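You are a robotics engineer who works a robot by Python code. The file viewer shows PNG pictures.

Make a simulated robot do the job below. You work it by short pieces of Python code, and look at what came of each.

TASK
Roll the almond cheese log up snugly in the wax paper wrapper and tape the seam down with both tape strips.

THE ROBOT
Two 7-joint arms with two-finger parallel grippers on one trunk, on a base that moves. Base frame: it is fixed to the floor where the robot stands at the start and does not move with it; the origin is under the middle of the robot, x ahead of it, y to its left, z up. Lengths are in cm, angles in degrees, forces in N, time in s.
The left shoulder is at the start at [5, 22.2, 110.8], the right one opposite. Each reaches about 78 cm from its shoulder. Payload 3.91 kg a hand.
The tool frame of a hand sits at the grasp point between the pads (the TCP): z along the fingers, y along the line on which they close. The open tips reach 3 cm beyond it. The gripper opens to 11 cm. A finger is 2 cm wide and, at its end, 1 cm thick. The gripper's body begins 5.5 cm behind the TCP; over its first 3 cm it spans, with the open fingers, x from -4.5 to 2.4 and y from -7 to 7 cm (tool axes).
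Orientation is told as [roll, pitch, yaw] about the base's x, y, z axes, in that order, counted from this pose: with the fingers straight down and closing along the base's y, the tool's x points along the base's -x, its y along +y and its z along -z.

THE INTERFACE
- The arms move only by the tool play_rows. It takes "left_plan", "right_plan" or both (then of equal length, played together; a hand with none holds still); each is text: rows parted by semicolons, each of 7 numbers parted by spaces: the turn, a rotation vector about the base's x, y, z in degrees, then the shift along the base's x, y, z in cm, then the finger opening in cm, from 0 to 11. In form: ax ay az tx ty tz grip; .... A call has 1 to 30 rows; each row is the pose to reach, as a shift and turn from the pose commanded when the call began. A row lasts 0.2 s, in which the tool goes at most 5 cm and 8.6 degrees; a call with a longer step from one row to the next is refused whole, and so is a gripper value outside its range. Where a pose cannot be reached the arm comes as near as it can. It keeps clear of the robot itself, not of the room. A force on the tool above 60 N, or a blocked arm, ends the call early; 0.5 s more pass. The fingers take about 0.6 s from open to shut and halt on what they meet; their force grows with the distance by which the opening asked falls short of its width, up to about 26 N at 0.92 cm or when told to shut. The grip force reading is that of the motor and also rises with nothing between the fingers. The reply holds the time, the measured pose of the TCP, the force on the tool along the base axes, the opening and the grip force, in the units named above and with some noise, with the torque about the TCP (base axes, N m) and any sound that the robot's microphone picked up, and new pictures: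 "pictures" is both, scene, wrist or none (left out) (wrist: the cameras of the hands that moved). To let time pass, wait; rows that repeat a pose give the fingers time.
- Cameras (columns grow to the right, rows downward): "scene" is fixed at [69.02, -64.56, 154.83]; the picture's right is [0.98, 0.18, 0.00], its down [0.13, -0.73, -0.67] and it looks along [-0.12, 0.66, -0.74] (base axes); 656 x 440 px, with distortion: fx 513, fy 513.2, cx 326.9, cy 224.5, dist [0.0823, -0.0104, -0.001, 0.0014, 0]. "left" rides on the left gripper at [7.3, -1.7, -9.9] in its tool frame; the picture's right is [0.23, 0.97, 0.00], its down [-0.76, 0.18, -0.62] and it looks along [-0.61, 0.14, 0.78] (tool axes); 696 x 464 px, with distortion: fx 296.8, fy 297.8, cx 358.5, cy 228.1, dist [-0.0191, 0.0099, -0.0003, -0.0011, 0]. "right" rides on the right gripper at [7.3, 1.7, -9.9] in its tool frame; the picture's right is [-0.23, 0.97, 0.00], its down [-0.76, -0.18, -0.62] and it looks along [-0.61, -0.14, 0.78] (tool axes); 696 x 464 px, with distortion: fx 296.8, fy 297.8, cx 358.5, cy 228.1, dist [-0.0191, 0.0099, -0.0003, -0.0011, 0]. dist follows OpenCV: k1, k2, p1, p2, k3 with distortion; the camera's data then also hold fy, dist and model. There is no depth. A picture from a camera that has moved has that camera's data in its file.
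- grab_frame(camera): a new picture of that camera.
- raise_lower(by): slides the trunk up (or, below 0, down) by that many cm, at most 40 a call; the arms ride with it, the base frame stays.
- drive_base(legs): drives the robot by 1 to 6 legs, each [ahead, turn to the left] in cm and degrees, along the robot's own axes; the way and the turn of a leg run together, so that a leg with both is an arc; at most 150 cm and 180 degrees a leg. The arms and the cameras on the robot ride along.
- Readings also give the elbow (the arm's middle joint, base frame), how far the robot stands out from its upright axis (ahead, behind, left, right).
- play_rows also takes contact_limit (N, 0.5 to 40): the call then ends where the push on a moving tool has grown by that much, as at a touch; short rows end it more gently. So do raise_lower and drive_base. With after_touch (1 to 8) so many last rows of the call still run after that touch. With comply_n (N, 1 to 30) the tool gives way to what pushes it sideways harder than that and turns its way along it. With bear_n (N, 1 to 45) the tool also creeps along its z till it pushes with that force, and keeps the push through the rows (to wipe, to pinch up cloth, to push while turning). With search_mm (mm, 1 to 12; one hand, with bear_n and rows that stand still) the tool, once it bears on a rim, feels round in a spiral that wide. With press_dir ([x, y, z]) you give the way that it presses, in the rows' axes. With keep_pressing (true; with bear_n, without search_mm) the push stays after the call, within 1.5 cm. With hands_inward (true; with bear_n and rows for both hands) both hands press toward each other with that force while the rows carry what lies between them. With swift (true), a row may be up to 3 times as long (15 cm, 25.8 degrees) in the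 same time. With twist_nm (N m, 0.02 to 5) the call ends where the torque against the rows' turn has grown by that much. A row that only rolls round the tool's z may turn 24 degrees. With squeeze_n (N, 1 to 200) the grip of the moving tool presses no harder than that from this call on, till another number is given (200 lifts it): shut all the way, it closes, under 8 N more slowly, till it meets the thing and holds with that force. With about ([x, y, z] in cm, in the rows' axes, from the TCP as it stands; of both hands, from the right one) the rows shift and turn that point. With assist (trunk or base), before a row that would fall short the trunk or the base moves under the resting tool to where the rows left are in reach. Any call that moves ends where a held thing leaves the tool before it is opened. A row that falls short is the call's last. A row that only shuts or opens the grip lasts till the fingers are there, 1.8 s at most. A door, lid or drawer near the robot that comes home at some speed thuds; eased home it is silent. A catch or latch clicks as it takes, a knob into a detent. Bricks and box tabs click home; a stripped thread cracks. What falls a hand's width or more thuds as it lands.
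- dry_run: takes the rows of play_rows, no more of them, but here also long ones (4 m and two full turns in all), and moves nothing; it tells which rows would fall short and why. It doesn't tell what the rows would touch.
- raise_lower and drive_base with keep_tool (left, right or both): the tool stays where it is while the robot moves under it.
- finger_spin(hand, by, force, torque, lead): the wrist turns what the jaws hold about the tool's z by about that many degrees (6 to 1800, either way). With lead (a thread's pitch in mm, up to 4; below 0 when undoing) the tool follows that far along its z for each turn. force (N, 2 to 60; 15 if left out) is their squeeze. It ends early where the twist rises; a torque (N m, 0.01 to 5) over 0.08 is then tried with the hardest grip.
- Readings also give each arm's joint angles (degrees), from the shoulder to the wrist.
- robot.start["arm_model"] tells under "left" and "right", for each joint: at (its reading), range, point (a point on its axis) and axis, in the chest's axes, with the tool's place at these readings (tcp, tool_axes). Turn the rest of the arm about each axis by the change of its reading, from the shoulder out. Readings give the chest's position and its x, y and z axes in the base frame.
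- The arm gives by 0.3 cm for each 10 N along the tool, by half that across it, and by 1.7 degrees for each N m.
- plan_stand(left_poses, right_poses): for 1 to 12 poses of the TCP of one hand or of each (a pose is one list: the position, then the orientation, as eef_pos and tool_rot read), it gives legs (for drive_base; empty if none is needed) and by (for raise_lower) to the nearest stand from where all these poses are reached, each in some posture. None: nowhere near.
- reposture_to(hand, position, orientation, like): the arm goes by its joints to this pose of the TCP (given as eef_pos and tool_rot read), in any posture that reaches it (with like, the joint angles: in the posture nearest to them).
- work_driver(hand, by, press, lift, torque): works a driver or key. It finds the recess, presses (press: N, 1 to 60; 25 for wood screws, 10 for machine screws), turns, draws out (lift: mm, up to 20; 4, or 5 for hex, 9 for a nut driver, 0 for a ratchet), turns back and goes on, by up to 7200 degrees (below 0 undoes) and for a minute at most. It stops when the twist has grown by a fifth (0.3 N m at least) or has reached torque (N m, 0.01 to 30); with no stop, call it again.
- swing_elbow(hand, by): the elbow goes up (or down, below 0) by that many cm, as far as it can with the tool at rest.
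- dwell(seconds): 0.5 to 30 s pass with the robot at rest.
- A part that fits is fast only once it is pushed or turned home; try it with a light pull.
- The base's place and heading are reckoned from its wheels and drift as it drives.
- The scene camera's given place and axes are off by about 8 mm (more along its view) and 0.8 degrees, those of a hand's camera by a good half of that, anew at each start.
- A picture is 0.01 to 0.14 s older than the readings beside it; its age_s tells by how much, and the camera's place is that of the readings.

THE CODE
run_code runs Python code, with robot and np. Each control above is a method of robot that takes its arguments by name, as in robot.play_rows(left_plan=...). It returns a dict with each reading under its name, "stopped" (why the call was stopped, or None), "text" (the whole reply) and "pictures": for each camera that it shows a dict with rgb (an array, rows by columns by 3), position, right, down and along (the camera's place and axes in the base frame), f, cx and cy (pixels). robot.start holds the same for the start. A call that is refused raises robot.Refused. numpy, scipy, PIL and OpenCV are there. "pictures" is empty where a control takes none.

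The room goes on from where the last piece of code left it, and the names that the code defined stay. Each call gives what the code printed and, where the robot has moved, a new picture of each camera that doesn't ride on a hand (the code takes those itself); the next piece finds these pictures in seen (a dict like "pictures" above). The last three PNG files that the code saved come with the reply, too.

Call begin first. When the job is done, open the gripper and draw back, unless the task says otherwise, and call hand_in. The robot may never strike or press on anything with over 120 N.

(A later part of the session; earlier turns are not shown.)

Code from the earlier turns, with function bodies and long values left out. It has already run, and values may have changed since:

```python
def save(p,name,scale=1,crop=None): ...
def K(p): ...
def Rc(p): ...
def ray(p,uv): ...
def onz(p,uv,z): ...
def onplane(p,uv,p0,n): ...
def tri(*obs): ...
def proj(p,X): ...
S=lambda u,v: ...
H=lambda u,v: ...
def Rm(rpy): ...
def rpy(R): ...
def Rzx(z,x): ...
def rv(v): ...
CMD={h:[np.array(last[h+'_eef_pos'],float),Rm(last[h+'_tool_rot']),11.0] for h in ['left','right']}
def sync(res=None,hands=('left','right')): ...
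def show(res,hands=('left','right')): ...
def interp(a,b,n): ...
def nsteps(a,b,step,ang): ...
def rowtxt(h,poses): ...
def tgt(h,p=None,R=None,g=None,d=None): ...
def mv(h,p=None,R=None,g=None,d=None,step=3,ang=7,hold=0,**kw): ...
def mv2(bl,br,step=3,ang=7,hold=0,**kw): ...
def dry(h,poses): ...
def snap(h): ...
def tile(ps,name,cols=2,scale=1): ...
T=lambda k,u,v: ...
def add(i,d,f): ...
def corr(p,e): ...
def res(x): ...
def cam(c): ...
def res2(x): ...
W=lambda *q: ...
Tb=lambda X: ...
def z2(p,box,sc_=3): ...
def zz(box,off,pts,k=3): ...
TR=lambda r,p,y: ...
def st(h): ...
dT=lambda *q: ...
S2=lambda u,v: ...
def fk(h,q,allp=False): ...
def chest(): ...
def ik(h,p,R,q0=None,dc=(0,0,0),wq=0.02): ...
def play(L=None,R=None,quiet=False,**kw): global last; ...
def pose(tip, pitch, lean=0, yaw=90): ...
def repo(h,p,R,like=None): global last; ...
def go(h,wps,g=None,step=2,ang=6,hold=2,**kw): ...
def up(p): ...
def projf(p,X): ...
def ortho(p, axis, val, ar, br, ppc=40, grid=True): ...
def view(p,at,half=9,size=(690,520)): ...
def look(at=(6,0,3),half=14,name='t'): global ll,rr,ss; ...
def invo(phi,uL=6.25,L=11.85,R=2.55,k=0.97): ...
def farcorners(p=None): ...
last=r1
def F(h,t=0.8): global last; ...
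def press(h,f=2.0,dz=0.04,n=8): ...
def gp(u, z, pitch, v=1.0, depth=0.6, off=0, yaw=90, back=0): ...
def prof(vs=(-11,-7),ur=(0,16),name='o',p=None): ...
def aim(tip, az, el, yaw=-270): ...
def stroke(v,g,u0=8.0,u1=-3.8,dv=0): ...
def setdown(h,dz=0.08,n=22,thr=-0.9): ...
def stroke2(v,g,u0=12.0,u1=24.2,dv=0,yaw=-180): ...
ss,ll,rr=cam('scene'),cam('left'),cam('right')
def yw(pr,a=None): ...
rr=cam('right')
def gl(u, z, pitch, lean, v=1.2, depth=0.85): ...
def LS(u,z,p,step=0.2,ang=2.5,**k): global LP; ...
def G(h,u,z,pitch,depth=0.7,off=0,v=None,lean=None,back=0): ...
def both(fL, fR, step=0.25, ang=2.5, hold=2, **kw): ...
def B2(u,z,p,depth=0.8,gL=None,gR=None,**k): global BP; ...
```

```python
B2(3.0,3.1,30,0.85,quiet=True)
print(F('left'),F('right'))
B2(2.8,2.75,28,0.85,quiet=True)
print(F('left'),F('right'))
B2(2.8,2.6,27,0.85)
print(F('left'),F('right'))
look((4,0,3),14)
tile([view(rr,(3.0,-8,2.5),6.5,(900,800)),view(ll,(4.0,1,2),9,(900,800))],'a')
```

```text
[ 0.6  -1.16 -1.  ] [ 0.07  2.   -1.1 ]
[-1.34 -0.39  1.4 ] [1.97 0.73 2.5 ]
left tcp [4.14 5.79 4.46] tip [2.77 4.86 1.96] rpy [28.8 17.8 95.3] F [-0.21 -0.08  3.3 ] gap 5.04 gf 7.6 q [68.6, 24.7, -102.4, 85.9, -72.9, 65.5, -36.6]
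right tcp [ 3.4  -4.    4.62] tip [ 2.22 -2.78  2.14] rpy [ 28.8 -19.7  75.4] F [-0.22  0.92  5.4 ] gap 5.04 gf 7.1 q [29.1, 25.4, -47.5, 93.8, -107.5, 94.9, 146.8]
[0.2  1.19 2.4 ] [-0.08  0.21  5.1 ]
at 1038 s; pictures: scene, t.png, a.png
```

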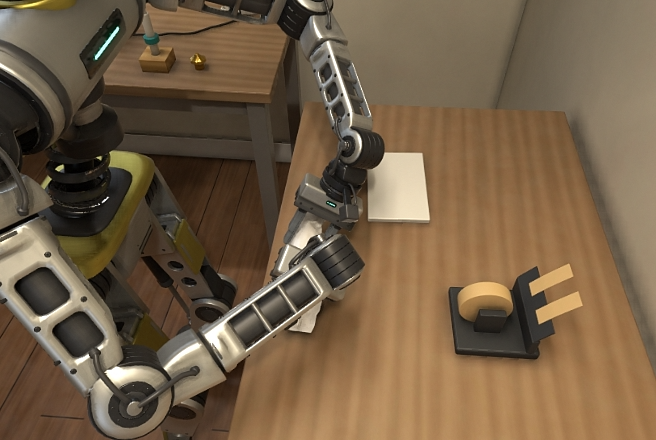

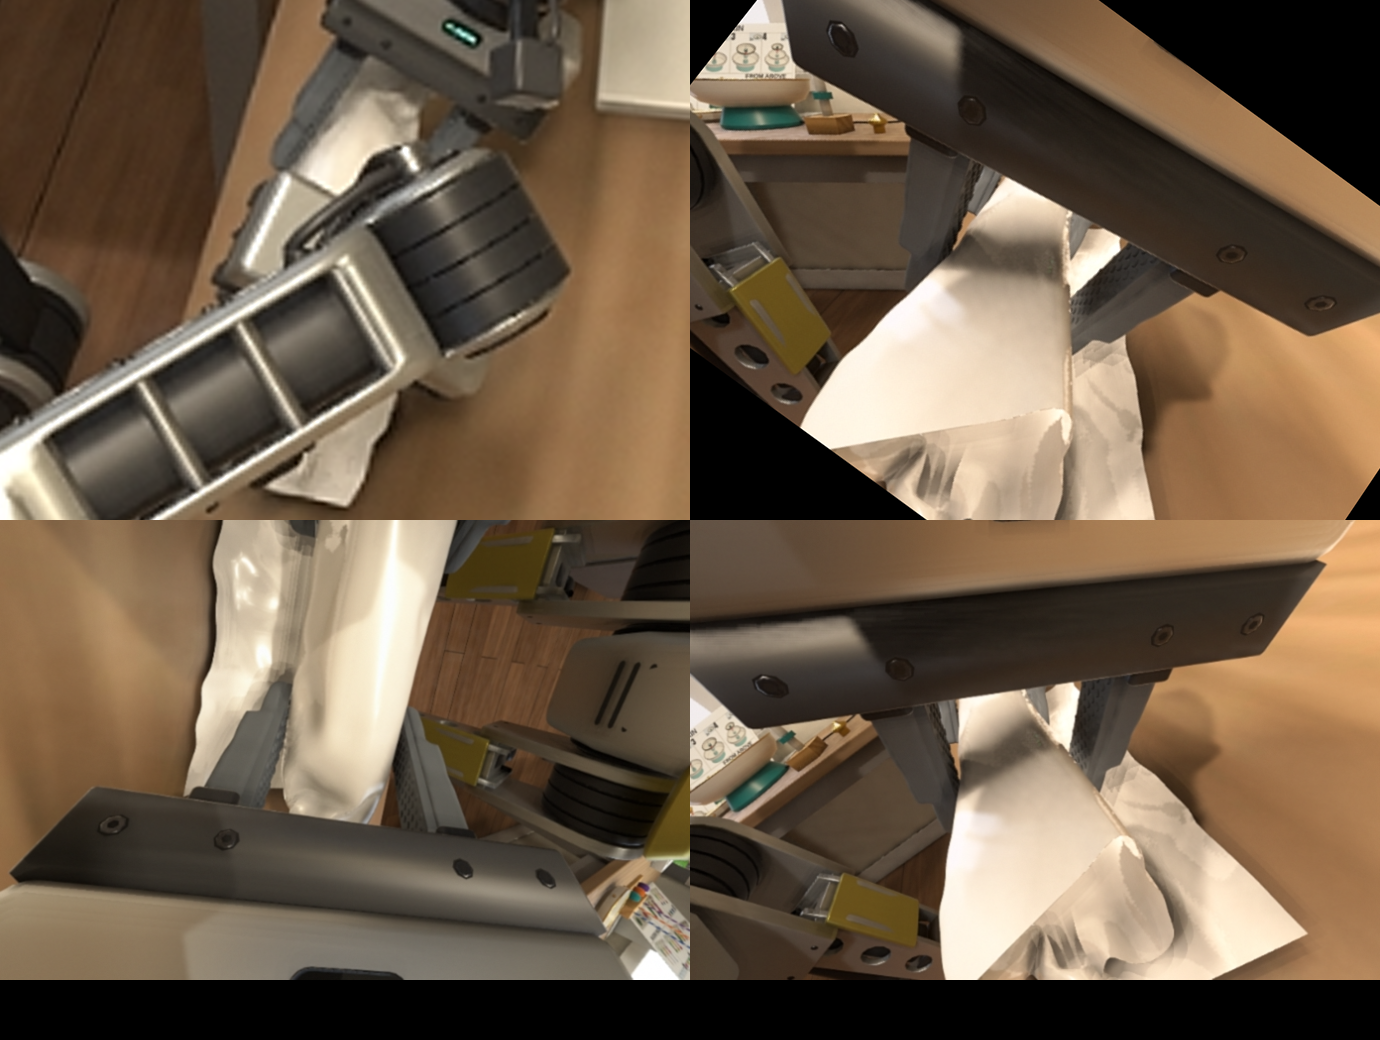

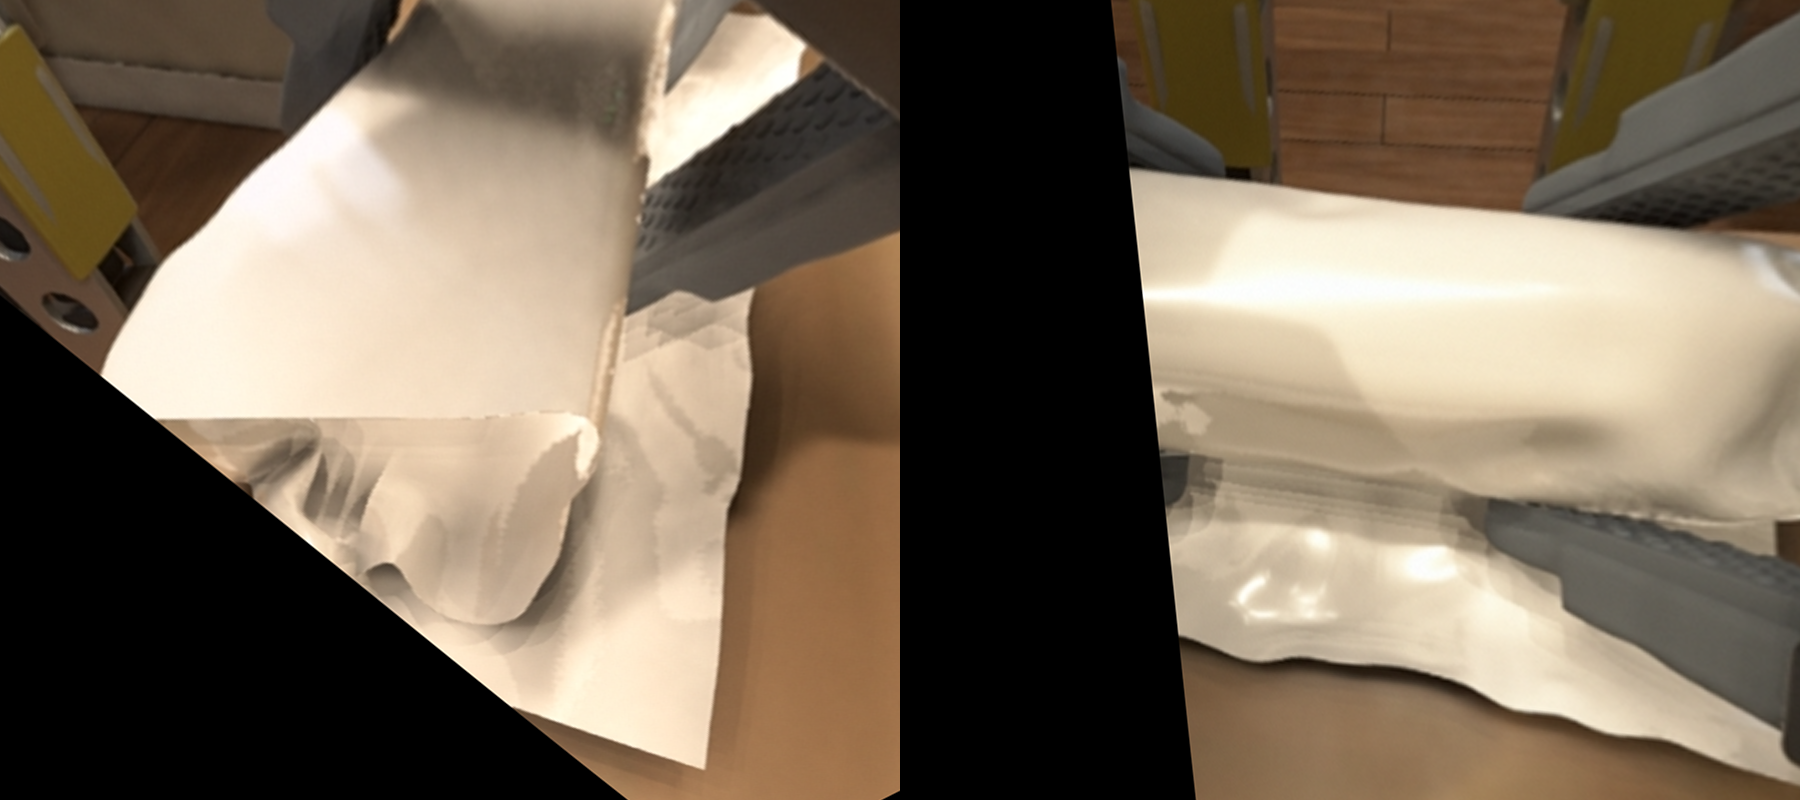

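```python
B2(2.8,2.72,27,0.85,quiet=True)
mv('right',g=6.0,hold=4,squeeze_n=200,quiet=True)
go('right',[G('right',2.8,2.9,27,depth=0.3),G('right',2.8,2.9,25,depth=-5.0)],step=0.6,quiet=True)
mv('right',g=10,quiet=True)
go('right',[pose((5,-13,10),10,-40,-270),pose((5.0,-17,6.0),0,-62,-270)],step=1.5,ang=5)
look((4,0,3),14)
prof((-11,-7),(-4,14))
```

```text
right tcp [  4.96 -19.74   7.37] tip [  4.97 -17.08   5.98] rpy [ -0.5 -62.4  90.4] F [-0.49  0.14 -0.4 ] gap 9.94 gf 0.0 q [0.0, 44.7, -11.4, 92.7, -73.3, 78.4, 88.9]
at 1046 s; pictures: scene, t.png, o.png
```

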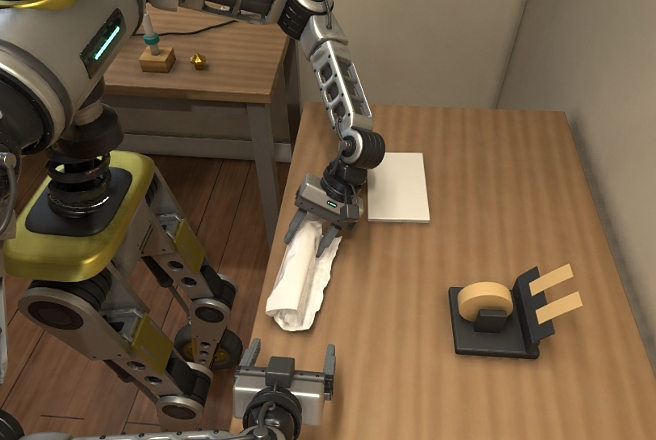

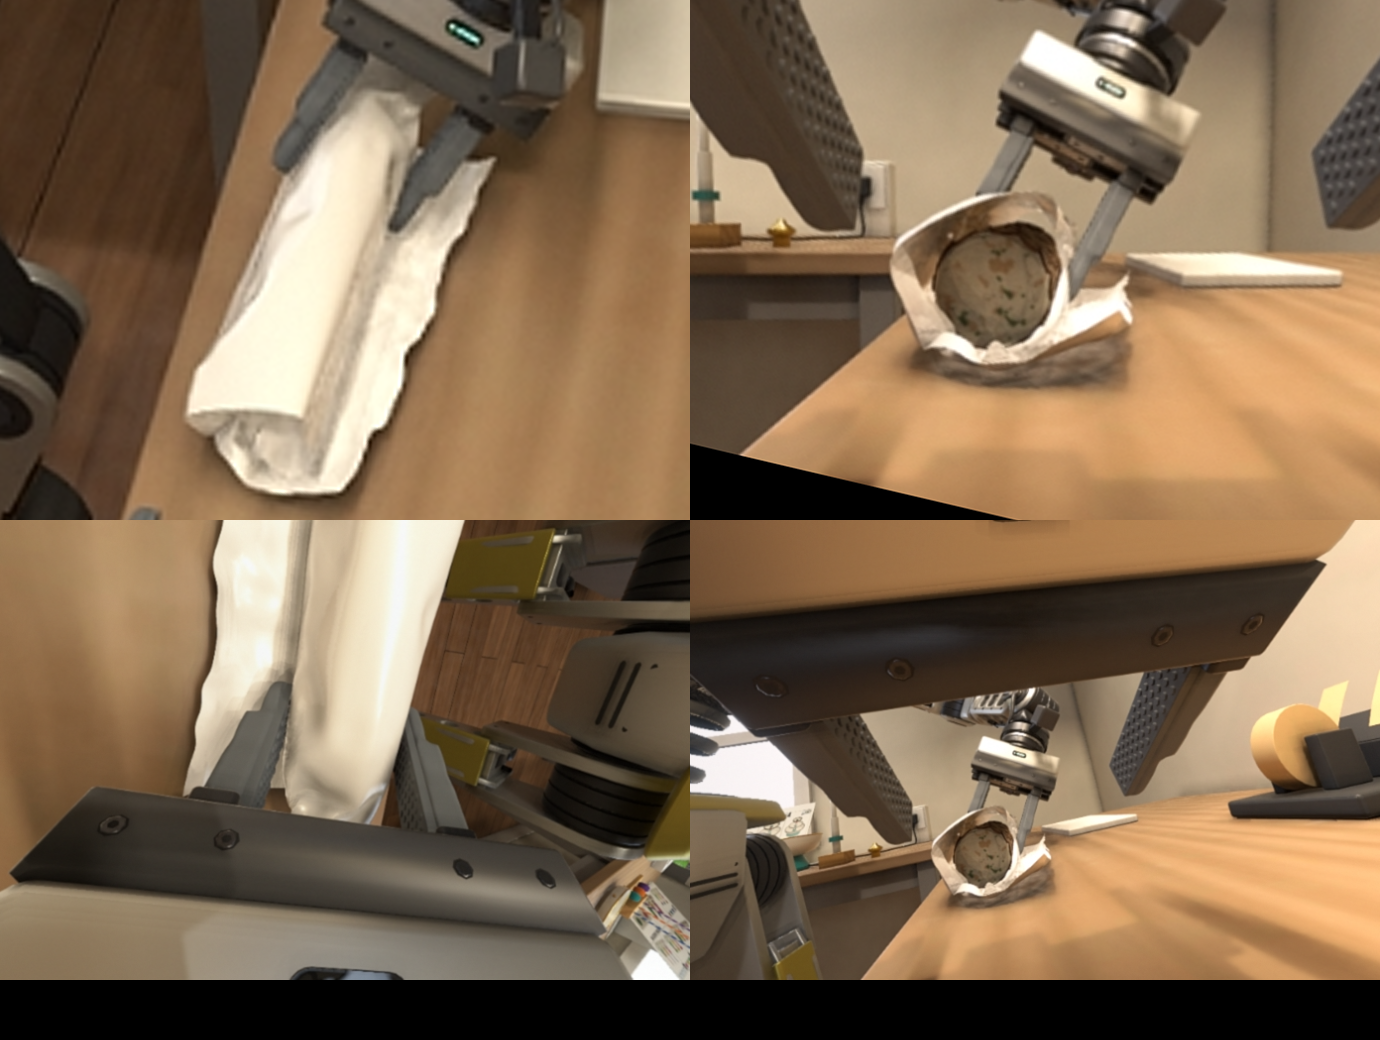

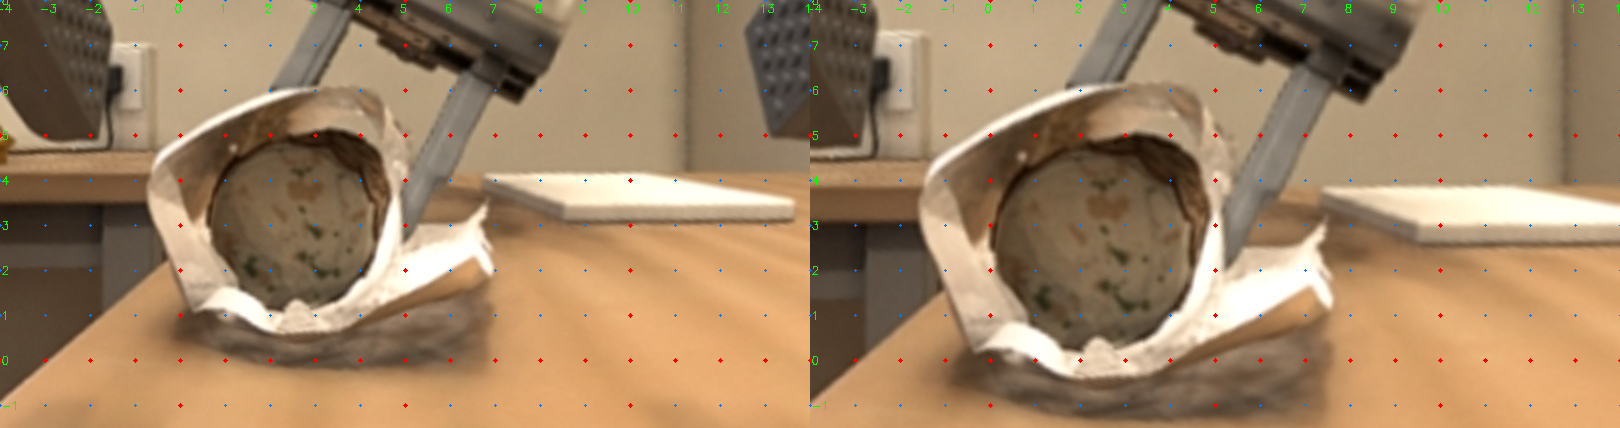

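```python
UC=2.75;ZC=2.66
go('right',[list(pose((4,-13,10),5,-40,-270))+[8],list(G('right',UC,ZC,15,depth=-5.0))+[7.0]],step=1.5,ang=5,quiet=True)
mv('right',hold=2,quiet=True)
go('right',[G('right',UC,ZC,15,depth=0.5,off=-0.25)],step=0.6)
go('right',[G('right',UC,ZC,15,depth=0.6)],g=5.6,step=0.1,hold=3)
go('right',[G('right',UC,ZC,p,depth=0.7) for p in (5,-5,-13,-21)],step=0.5,ang=3)
print(F('left'),F('right'))
mv('right',g=0,hold=6,squeeze_n=9)
print(F('left'),F('right'))
look((4,0,3),14)
```

```text
right tcp [ 2.72 -4.03  5.1 ] tip [ 2.08 -2.86  2.42] rpy [ 16.2 -21.4  80.3] F [ 0.28 -0.22 -1.3 ] gap 6.96 gf 0.2 q [25.5, 29.0, -48.0, 105.4, -116.9, 89.9, 148.7]
right tcp [ 2.97 -4.08  4.98] tip [ 2.32 -2.9   2.3 ] rpy [ 16.2 -21.4  80.3] F [ 0.08 -0.21 -0.6 ] gap 5.56 gf 0.1 q [25.7, 28.8, -48.0, 104.8, -116.9, 89.8, 148.4]
right tcp [ 1.64 -3.85  4.77] tip [ 2.69 -2.8   2.16] rpy [-22.1 -20.4  94.5] F [-1.57  0.44  1.4 ] gap 5.56 gf 0.5 q [12.3, 36.4, -55.1, 125.6, -158.5, 71.6, 153.5]
[1.67 0.76 0.4 ] [-1.47 -0.78  0.5 ]
right tcp [ 1.62 -3.85  4.77] tip [ 2.69 -2.81  2.17] rpy [-22.5 -20.3  94.1] F [-1.59 -0.97 -0.2 ] gap 5.08 gf 7.4 q [12.1, 36.3, -55.0, 125.7, -159.1, 71.6, 153.8]
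[ 0.87 -0.38  0.2 ] [-1.49  0.23 -0.1 ]
at 1063 s; pictures: scene, t.png
```

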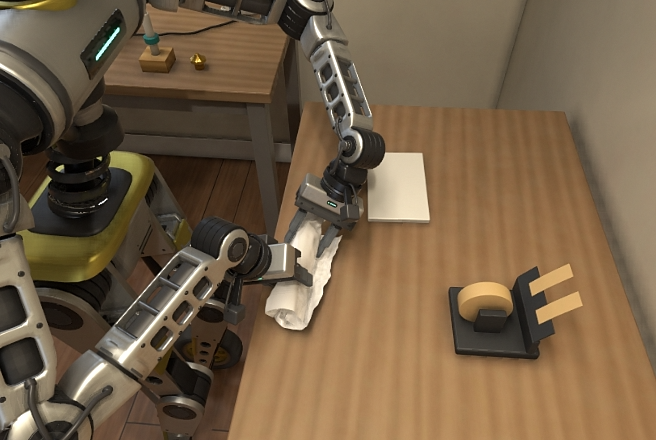

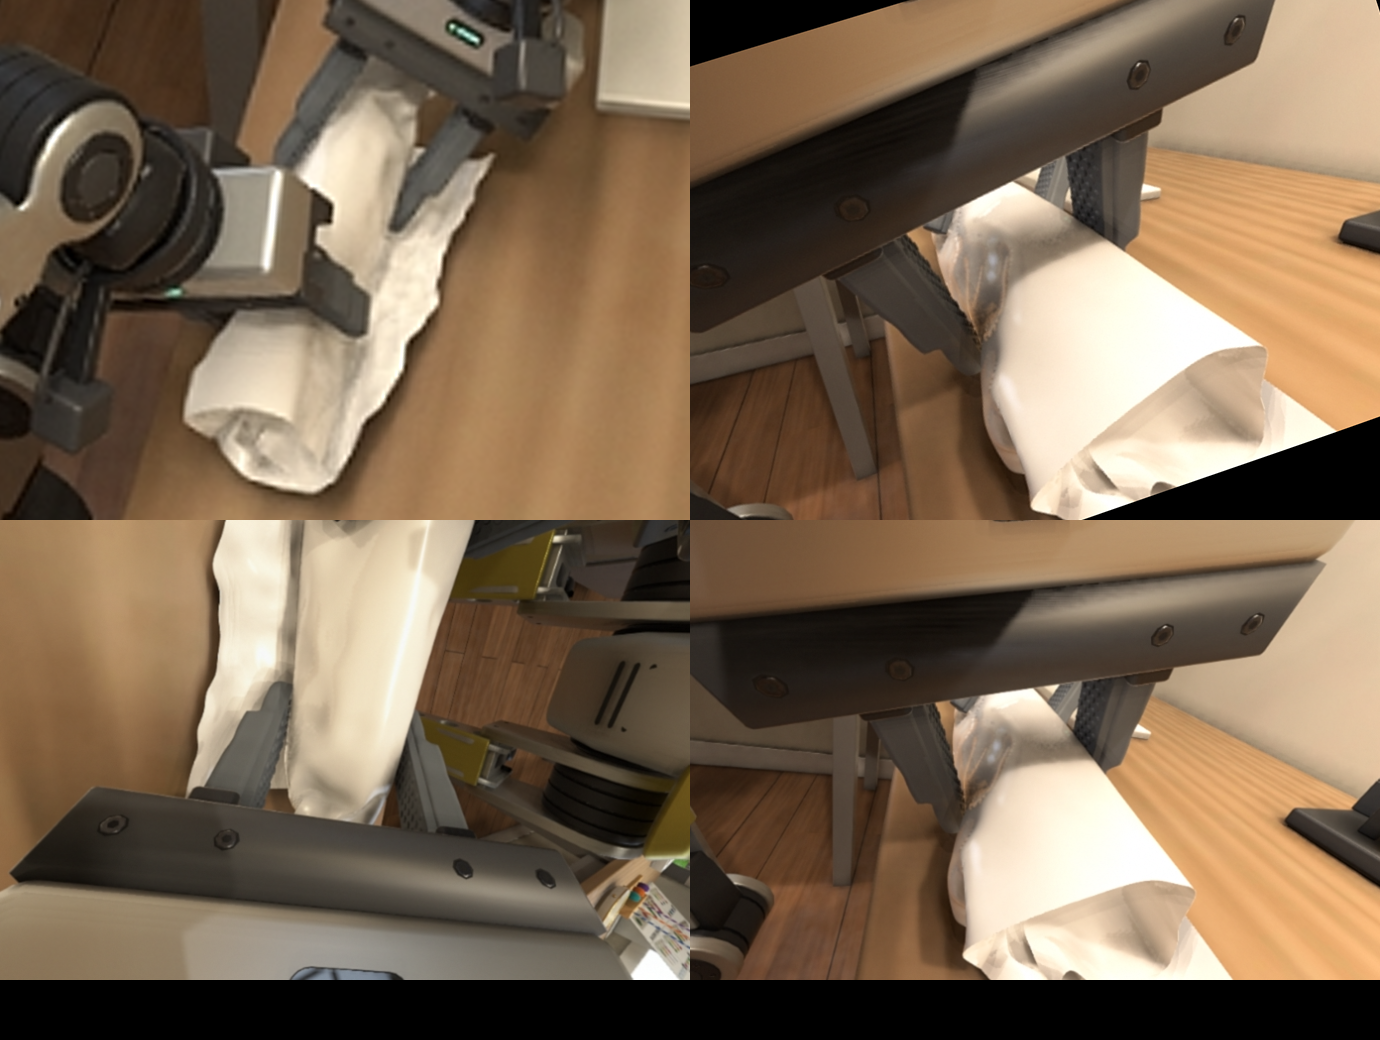

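```python
RR=2.62
mv('left',g=5.6,hold=3,squeeze_n=200,quiet=True)
go('left',[G('left',UC,ZC,22,depth=0.7)],step=0.2,quiet=True)
A=[];B=[]
ps=np.linspace(-21,28,15)
for p in ps[1:]:
    u=UC+RR*np.radians(p+21)
    A.append(list(G('left',u,ZC,22,depth=0.7))+[5.6]);B.append(list(G('right',u,ZC,p,depth=0.7))+[0])
print(last['text'][-400:])
robot.play_rows(right_plan='0 0 0 0 0 0 0',squeeze_n=9)
play(L=A+[A[-1]]*2,R=B+[B[-1]]*2)
UC=u;print(UC,F('left'),F('right'))
look((6,0,3),14)
```

```text
joint angles: [12.0, 36.2, -55.0, 125.7, -159.1, 71.7, 153.9]
right_elbow: [33.79, -49.63, 97.86]
left joints allow a turn about the tool's z of: [140.0, -230.0]
trunk travel left (down, up): [-46.4, 1.8]
robot x, y, heading: [19.49, -12.13, 4.3]
stands out: [47.0, 29.3, 40.5, 45.5]
chest position: [19.31, -12.07, 122.06]
chest axes: [[0.9968, 0.0802, 0.0], [-0.0802, 0.9968, 0.0], [0.0, 0.0, 1.0]]
left tcp [6.29 5.93 4.62] tip [5.14 4.97 2.02] rpy [23.7 18.7 93.8] F [ 0.1  -0.01 -0.3 ] gap 5.56 gf 0.7 q [69.6, 24.6, -101.9, 85.2, -75.7, 63.7, -37.3]
right tcp [ 5.79 -4.28  4.62] tip [ 4.55 -3.06  2.17] rpy [ 30.1 -19.4  75.3] F [0.77 0.74 0.7 ] gap 5.07 gf 7.6 q [31.6, 22.5, -45.8, 87.3, -107.3, 97.6, 143.6]
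4.99065369371032 [ 0.28 -0.22  0.5 ] [0.03 0.4  0.4 ]
at 1070 s; pictures: scene, t.png
```

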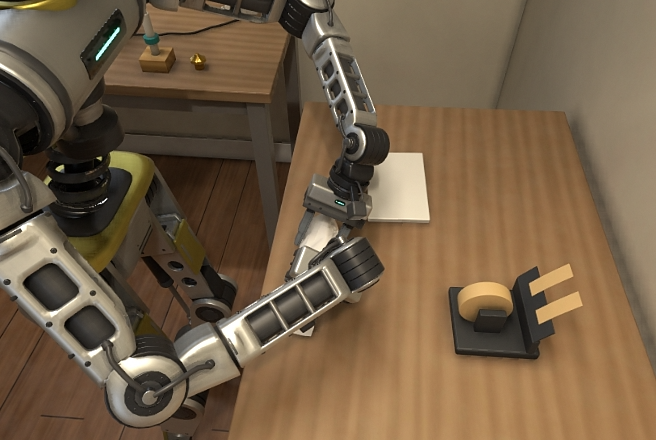

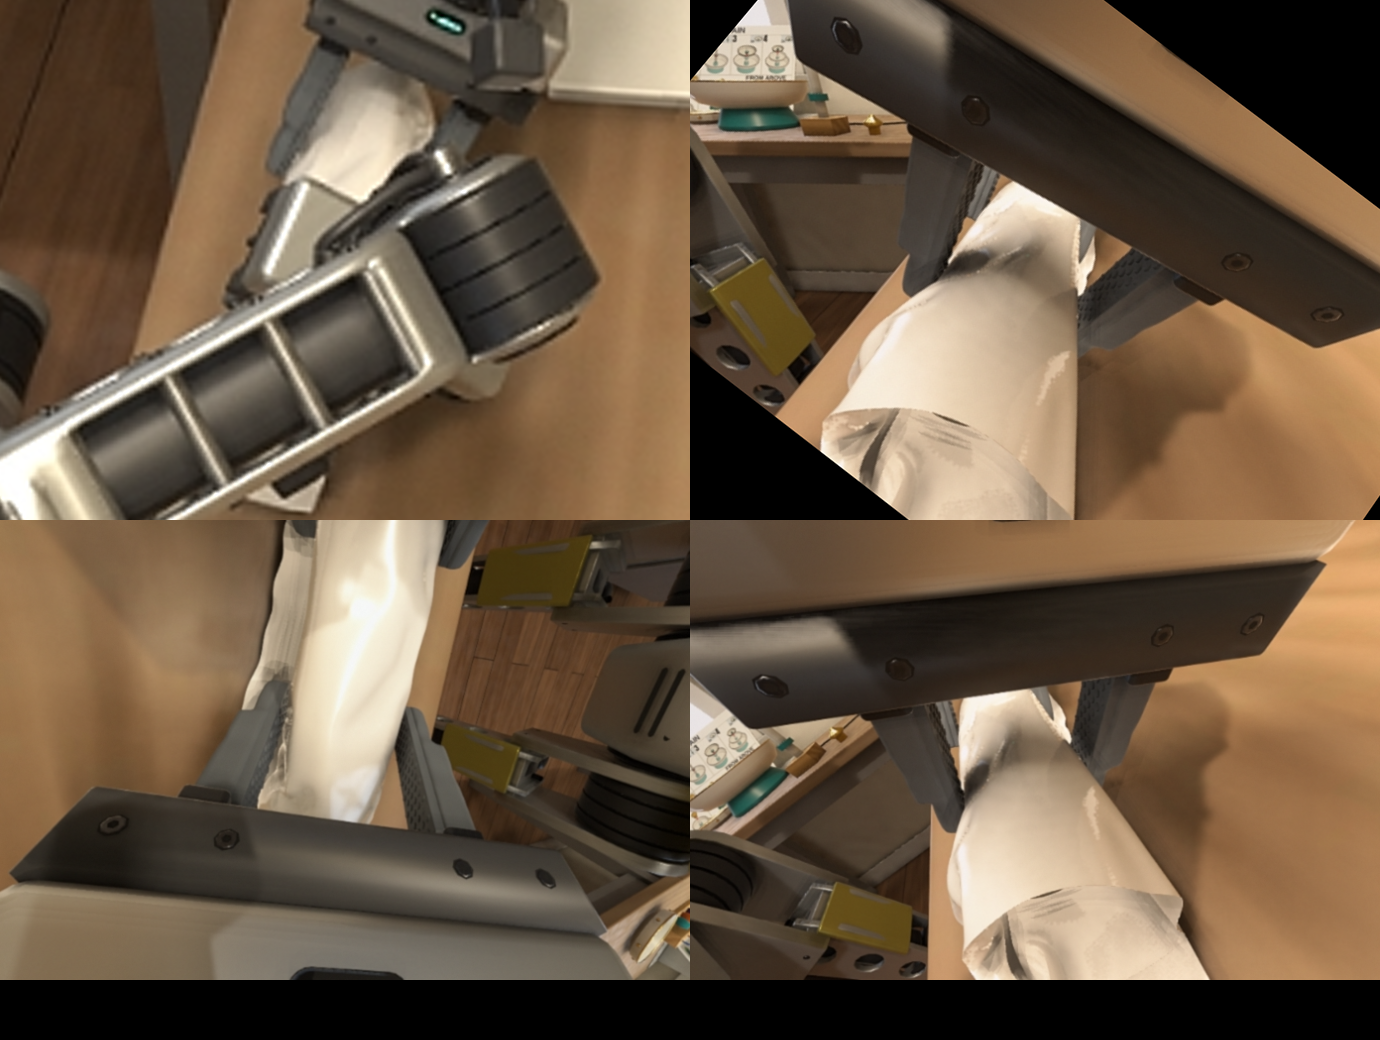

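```python
mv('left',g=6.0,hold=3,squeeze_n=200,quiet=True)
go('left',[G('left',UC,ZC,p,depth=0.55) for p in (12,2,-8,-15,-20)],step=0.5,ang=3,quiet=True)
print(F('left'))
mv('left',g=5.6,hold=2,quiet=True)
go('left',[G('left',UC,ZC,-20,depth=0.7)],quiet=True)
mv('left',g=0,hold=6,squeeze_n=9)
def toview(u,p=25):
    mv('right',g=6.0,hold=4,squeeze_n=200,quiet=True)
    go('right',[G('right',u,2.9,p,depth=0.3),G('right',u,2.9,p,depth=-5.0)],step=0.6,quiet=True)
    mv('right',g=10,quiet=True)
    go('right',[pose((u+2,-13,10),10,-40,-270),pose((u+1.7,-17.5,6.0),0,-62,-270)],step=1.5,ang=5,quiet=True)
toview(UC)
look((6,0,3),14)
prof((-11,-7),(-2,16))
```

```text
[0.77 0.84 0.2 ]
left tcp [4.52 6.03 4.58] tip [5.38 4.94 1.92] rpy [-20.5  18.6  78.7] F [-2.95 -0.45  0.1 ] gap 5.1 gf 7.6 q [68.4, 33.4, -111.2, 116.8, -145.7, 51.6, 6.4]
at 1087 s; pictures: scene, t.png, o.png
```

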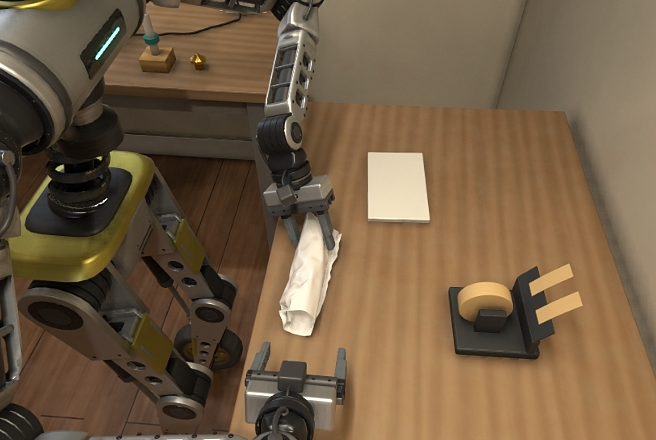

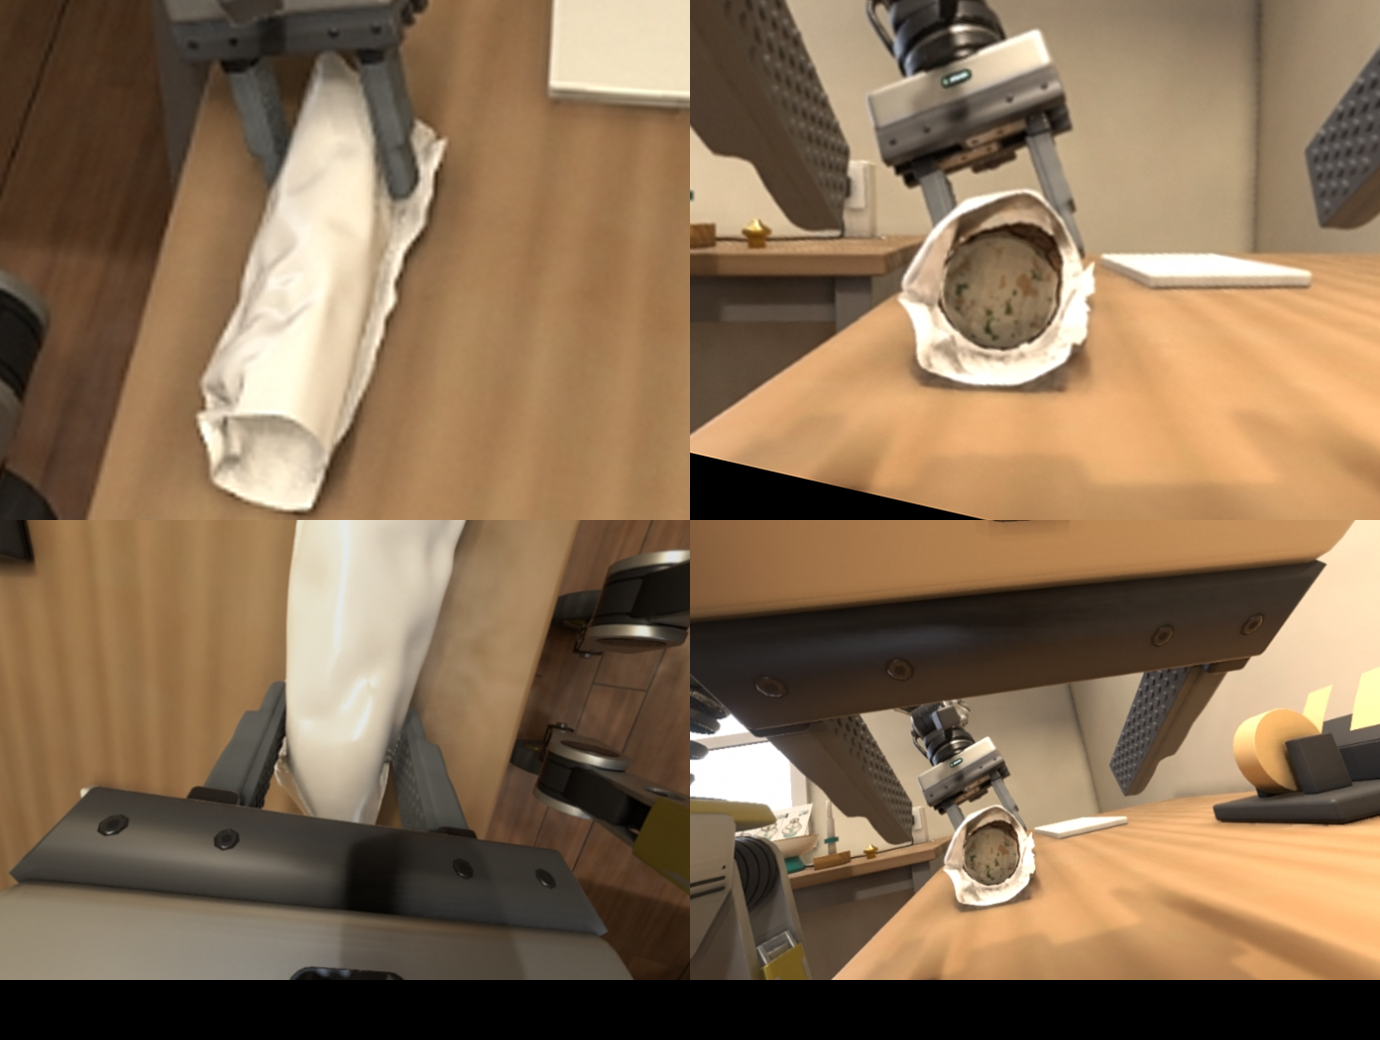

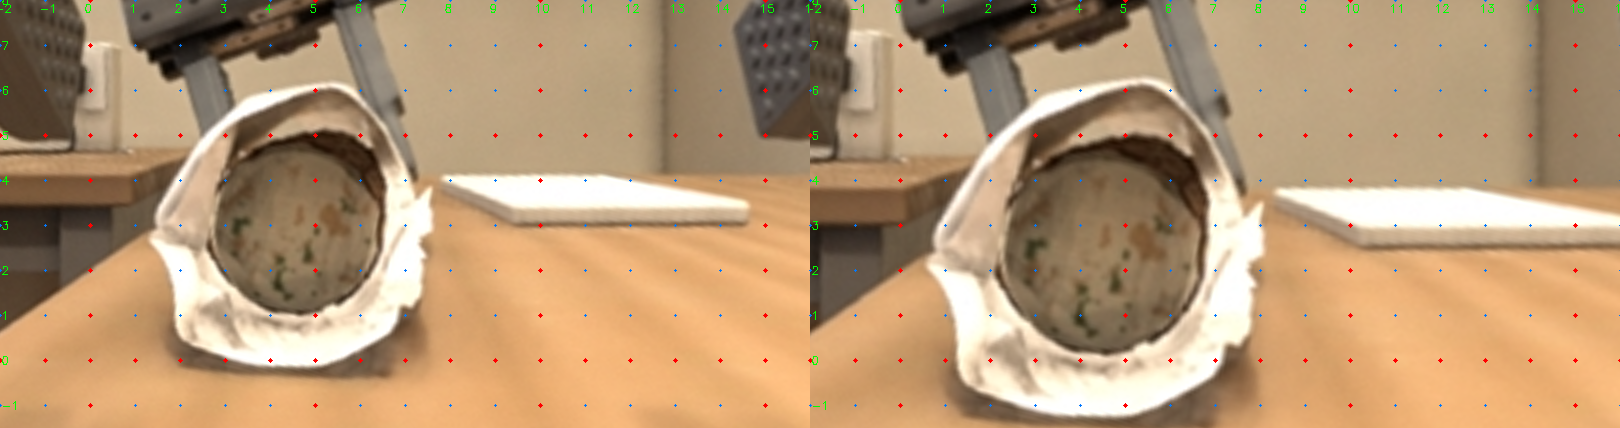

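```python
tile([view(ss,(6,4,2),8,(900,800)),view(rr,(5.5,-7,2.8),4.5,(900,800))],'a')
print(F('left',1.5))
```

```text
[ 0.54  0.46 -0.3 ]
at 1089 s; pictures: scene, a.png
```

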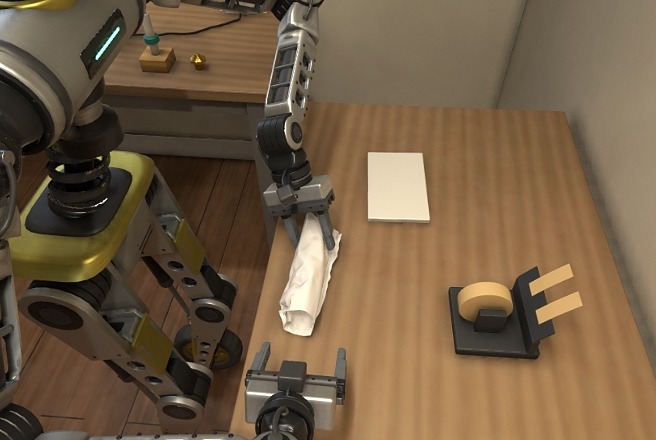

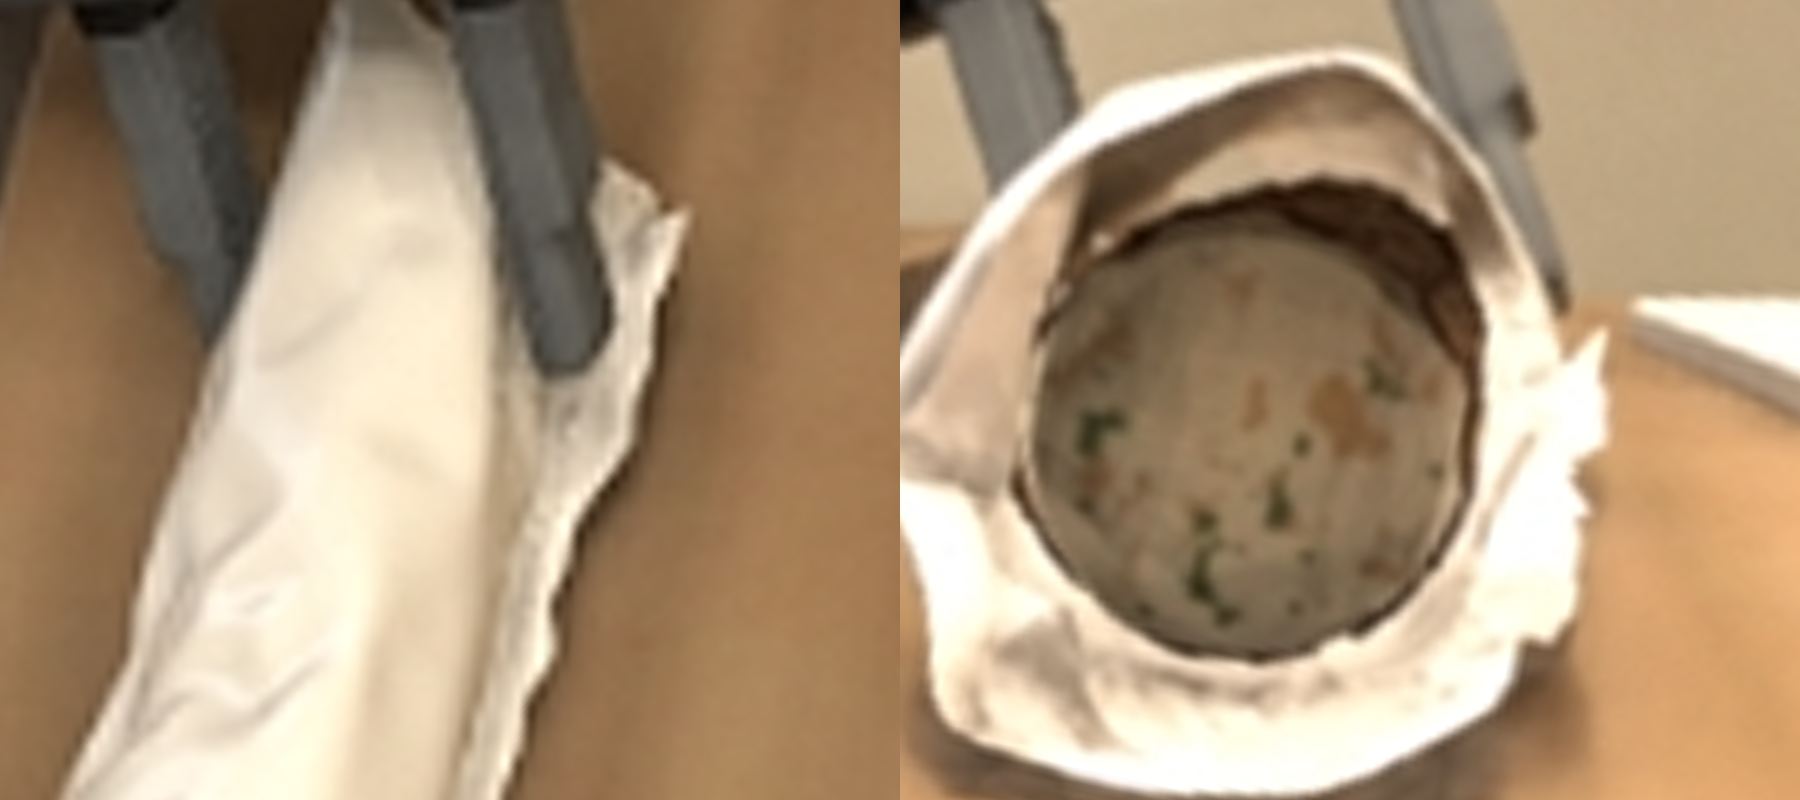

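```python
def rgrip(u,p=-20):
    go('right',[list(pose((u+1,-13,10),-5,-40,-270))+[8],list(G('right',u,ZC,p+4,depth=-5.0))+[7.4]],step=1.5,ang=5,quiet=True)
    mv('right',hold=2,quiet=True)
    go('right',[G('right',u,ZC,p,depth=0.1,off=-0.2)],step=0.6,quiet=True)
    go('right',[G('right',u,ZC,p,depth=0.2)],g=5.8,step=0.05,hold=3,quiet=True)
    go('right',[G('right',u,ZC,p,depth=0.7)],step=0.2,quiet=True)
    mv('right',g=0,hold=6,squeeze_n=9)
def roll2(p0,p1,n=14):
    global UC
    A=[];B=[]
    for p in np.linspace(p0,p1,n+1)[1:]:
        u=UC+RR*np.radians(p-p0)
        A.append(list(G('left',u,ZC,p,depth=0.7))+[0]);B.append(list(G('right',u,ZC,p,depth=0.7))+[0])
    play(L=A+[A[-1]]*2,R=B+[B[-1]]*2);UC=u;print('UC',round(UC,2),F('left'),F('right'))
rgrip(UC)
print(F('left'),F('right'))
roll2(-20,28)
look((8,0,3),14)
```

```text
right tcp [ 3.82 -4.09  4.71] tip [ 4.84 -3.04  2.09] rpy [-21.2 -20.5  93.9] F [ 0.34 -0.73  0.5 ] gap 5.07 gf 7.7 q [8.3, 30.2, -45.3, 121.8, -156.2, 74.7, 143.9]
[-0.62 -0.25  0.  ] [-0.31 -0.07  0.1 ]
left tcp [8.72 5.68 4.65] tip [7.31 4.77 2.16] rpy [29.6 17.2 95.4] F [-0.34  1.84  2.7 ] gap 5.06 gf 7.8 q [70.4, 18.8, -102.9, 71.7, -66.4, 70.1, -45.2]
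right tcp [ 7.95 -4.41  4.71] tip [ 6.72 -3.2   2.26] rpy [ 30.1 -19.2  74.9] F [ 0.25 -0.62  2.9 ] gap 5.08 gf 7.1 q [30.7, 16.3, -37.5, 81.0, -114.3, 103.5, 138.6]
UC 7.19 [-0.87  1.58  2.9 ] [ 0.48 -1.45  2.  ]
at 1107 s; pictures: scene, t.png
```

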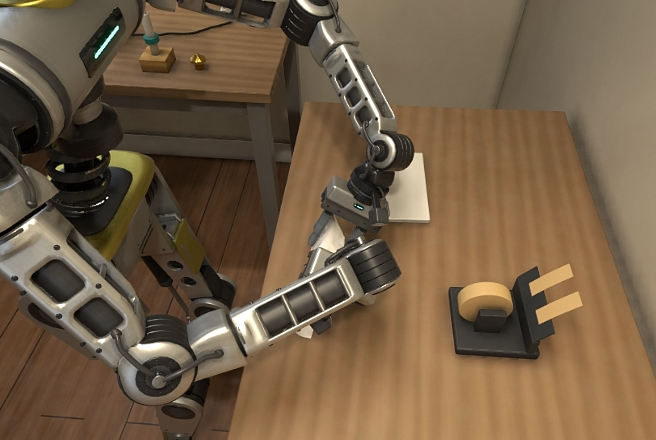

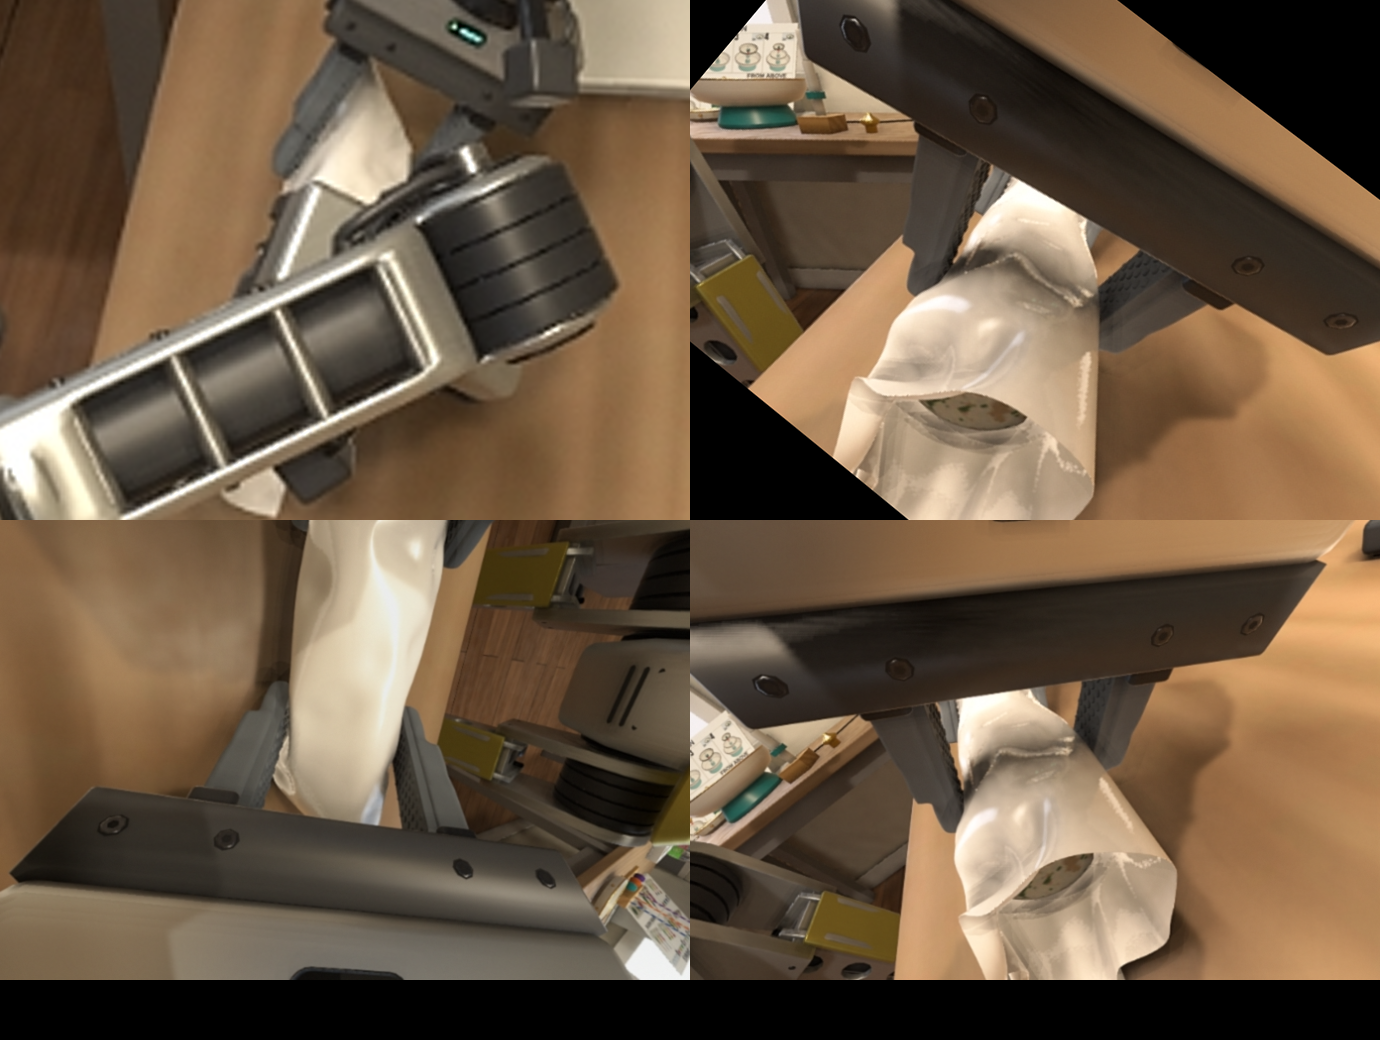

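```python
def regrip(h,p0=28,p1=-20,gw=6.3):
    mv(h,g=5.7,hold=3,squeeze_n=200,quiet=True)
    go(h,[G(h,UC,ZC+0.1,p0-8,depth=0.45)],g=gw,step=0.3,ang=3,hold=1,quiet=True)
    go(h,[G(h,UC,ZC,p,depth=0.4) for p in np.linspace(p0-8,p1,5)[1:]],step=0.5,ang=3.5,quiet=True)
    mv(h,g=5.7,hold=2,quiet=True)
    go(h,[G(h,UC,ZC,p1,depth=0.7)],quiet=True)
    mv(h,g=0,hold=6,squeeze_n=9)
regrip('left')
print(F('left'),F('right'))
toview(UC)
look((8,0,3),14)
prof((-11,-7),(-1,17))
```

```text
left tcp [6.83 5.82 4.72] tip [7.71 4.73 2.07] rpy [-21.   18.7  78.8] F [-1.87 -0.74  0.1 ] gap 5.13 gf 8.2 q [72.8, 31.3, -114.3, 112.9, -142.5, 47.5, 6.6]
[-1.97 -0.73  0.2 ] [1.65 0.56 3.5 ]
at 1125 s; pictures: scene, t.png, o.png
```

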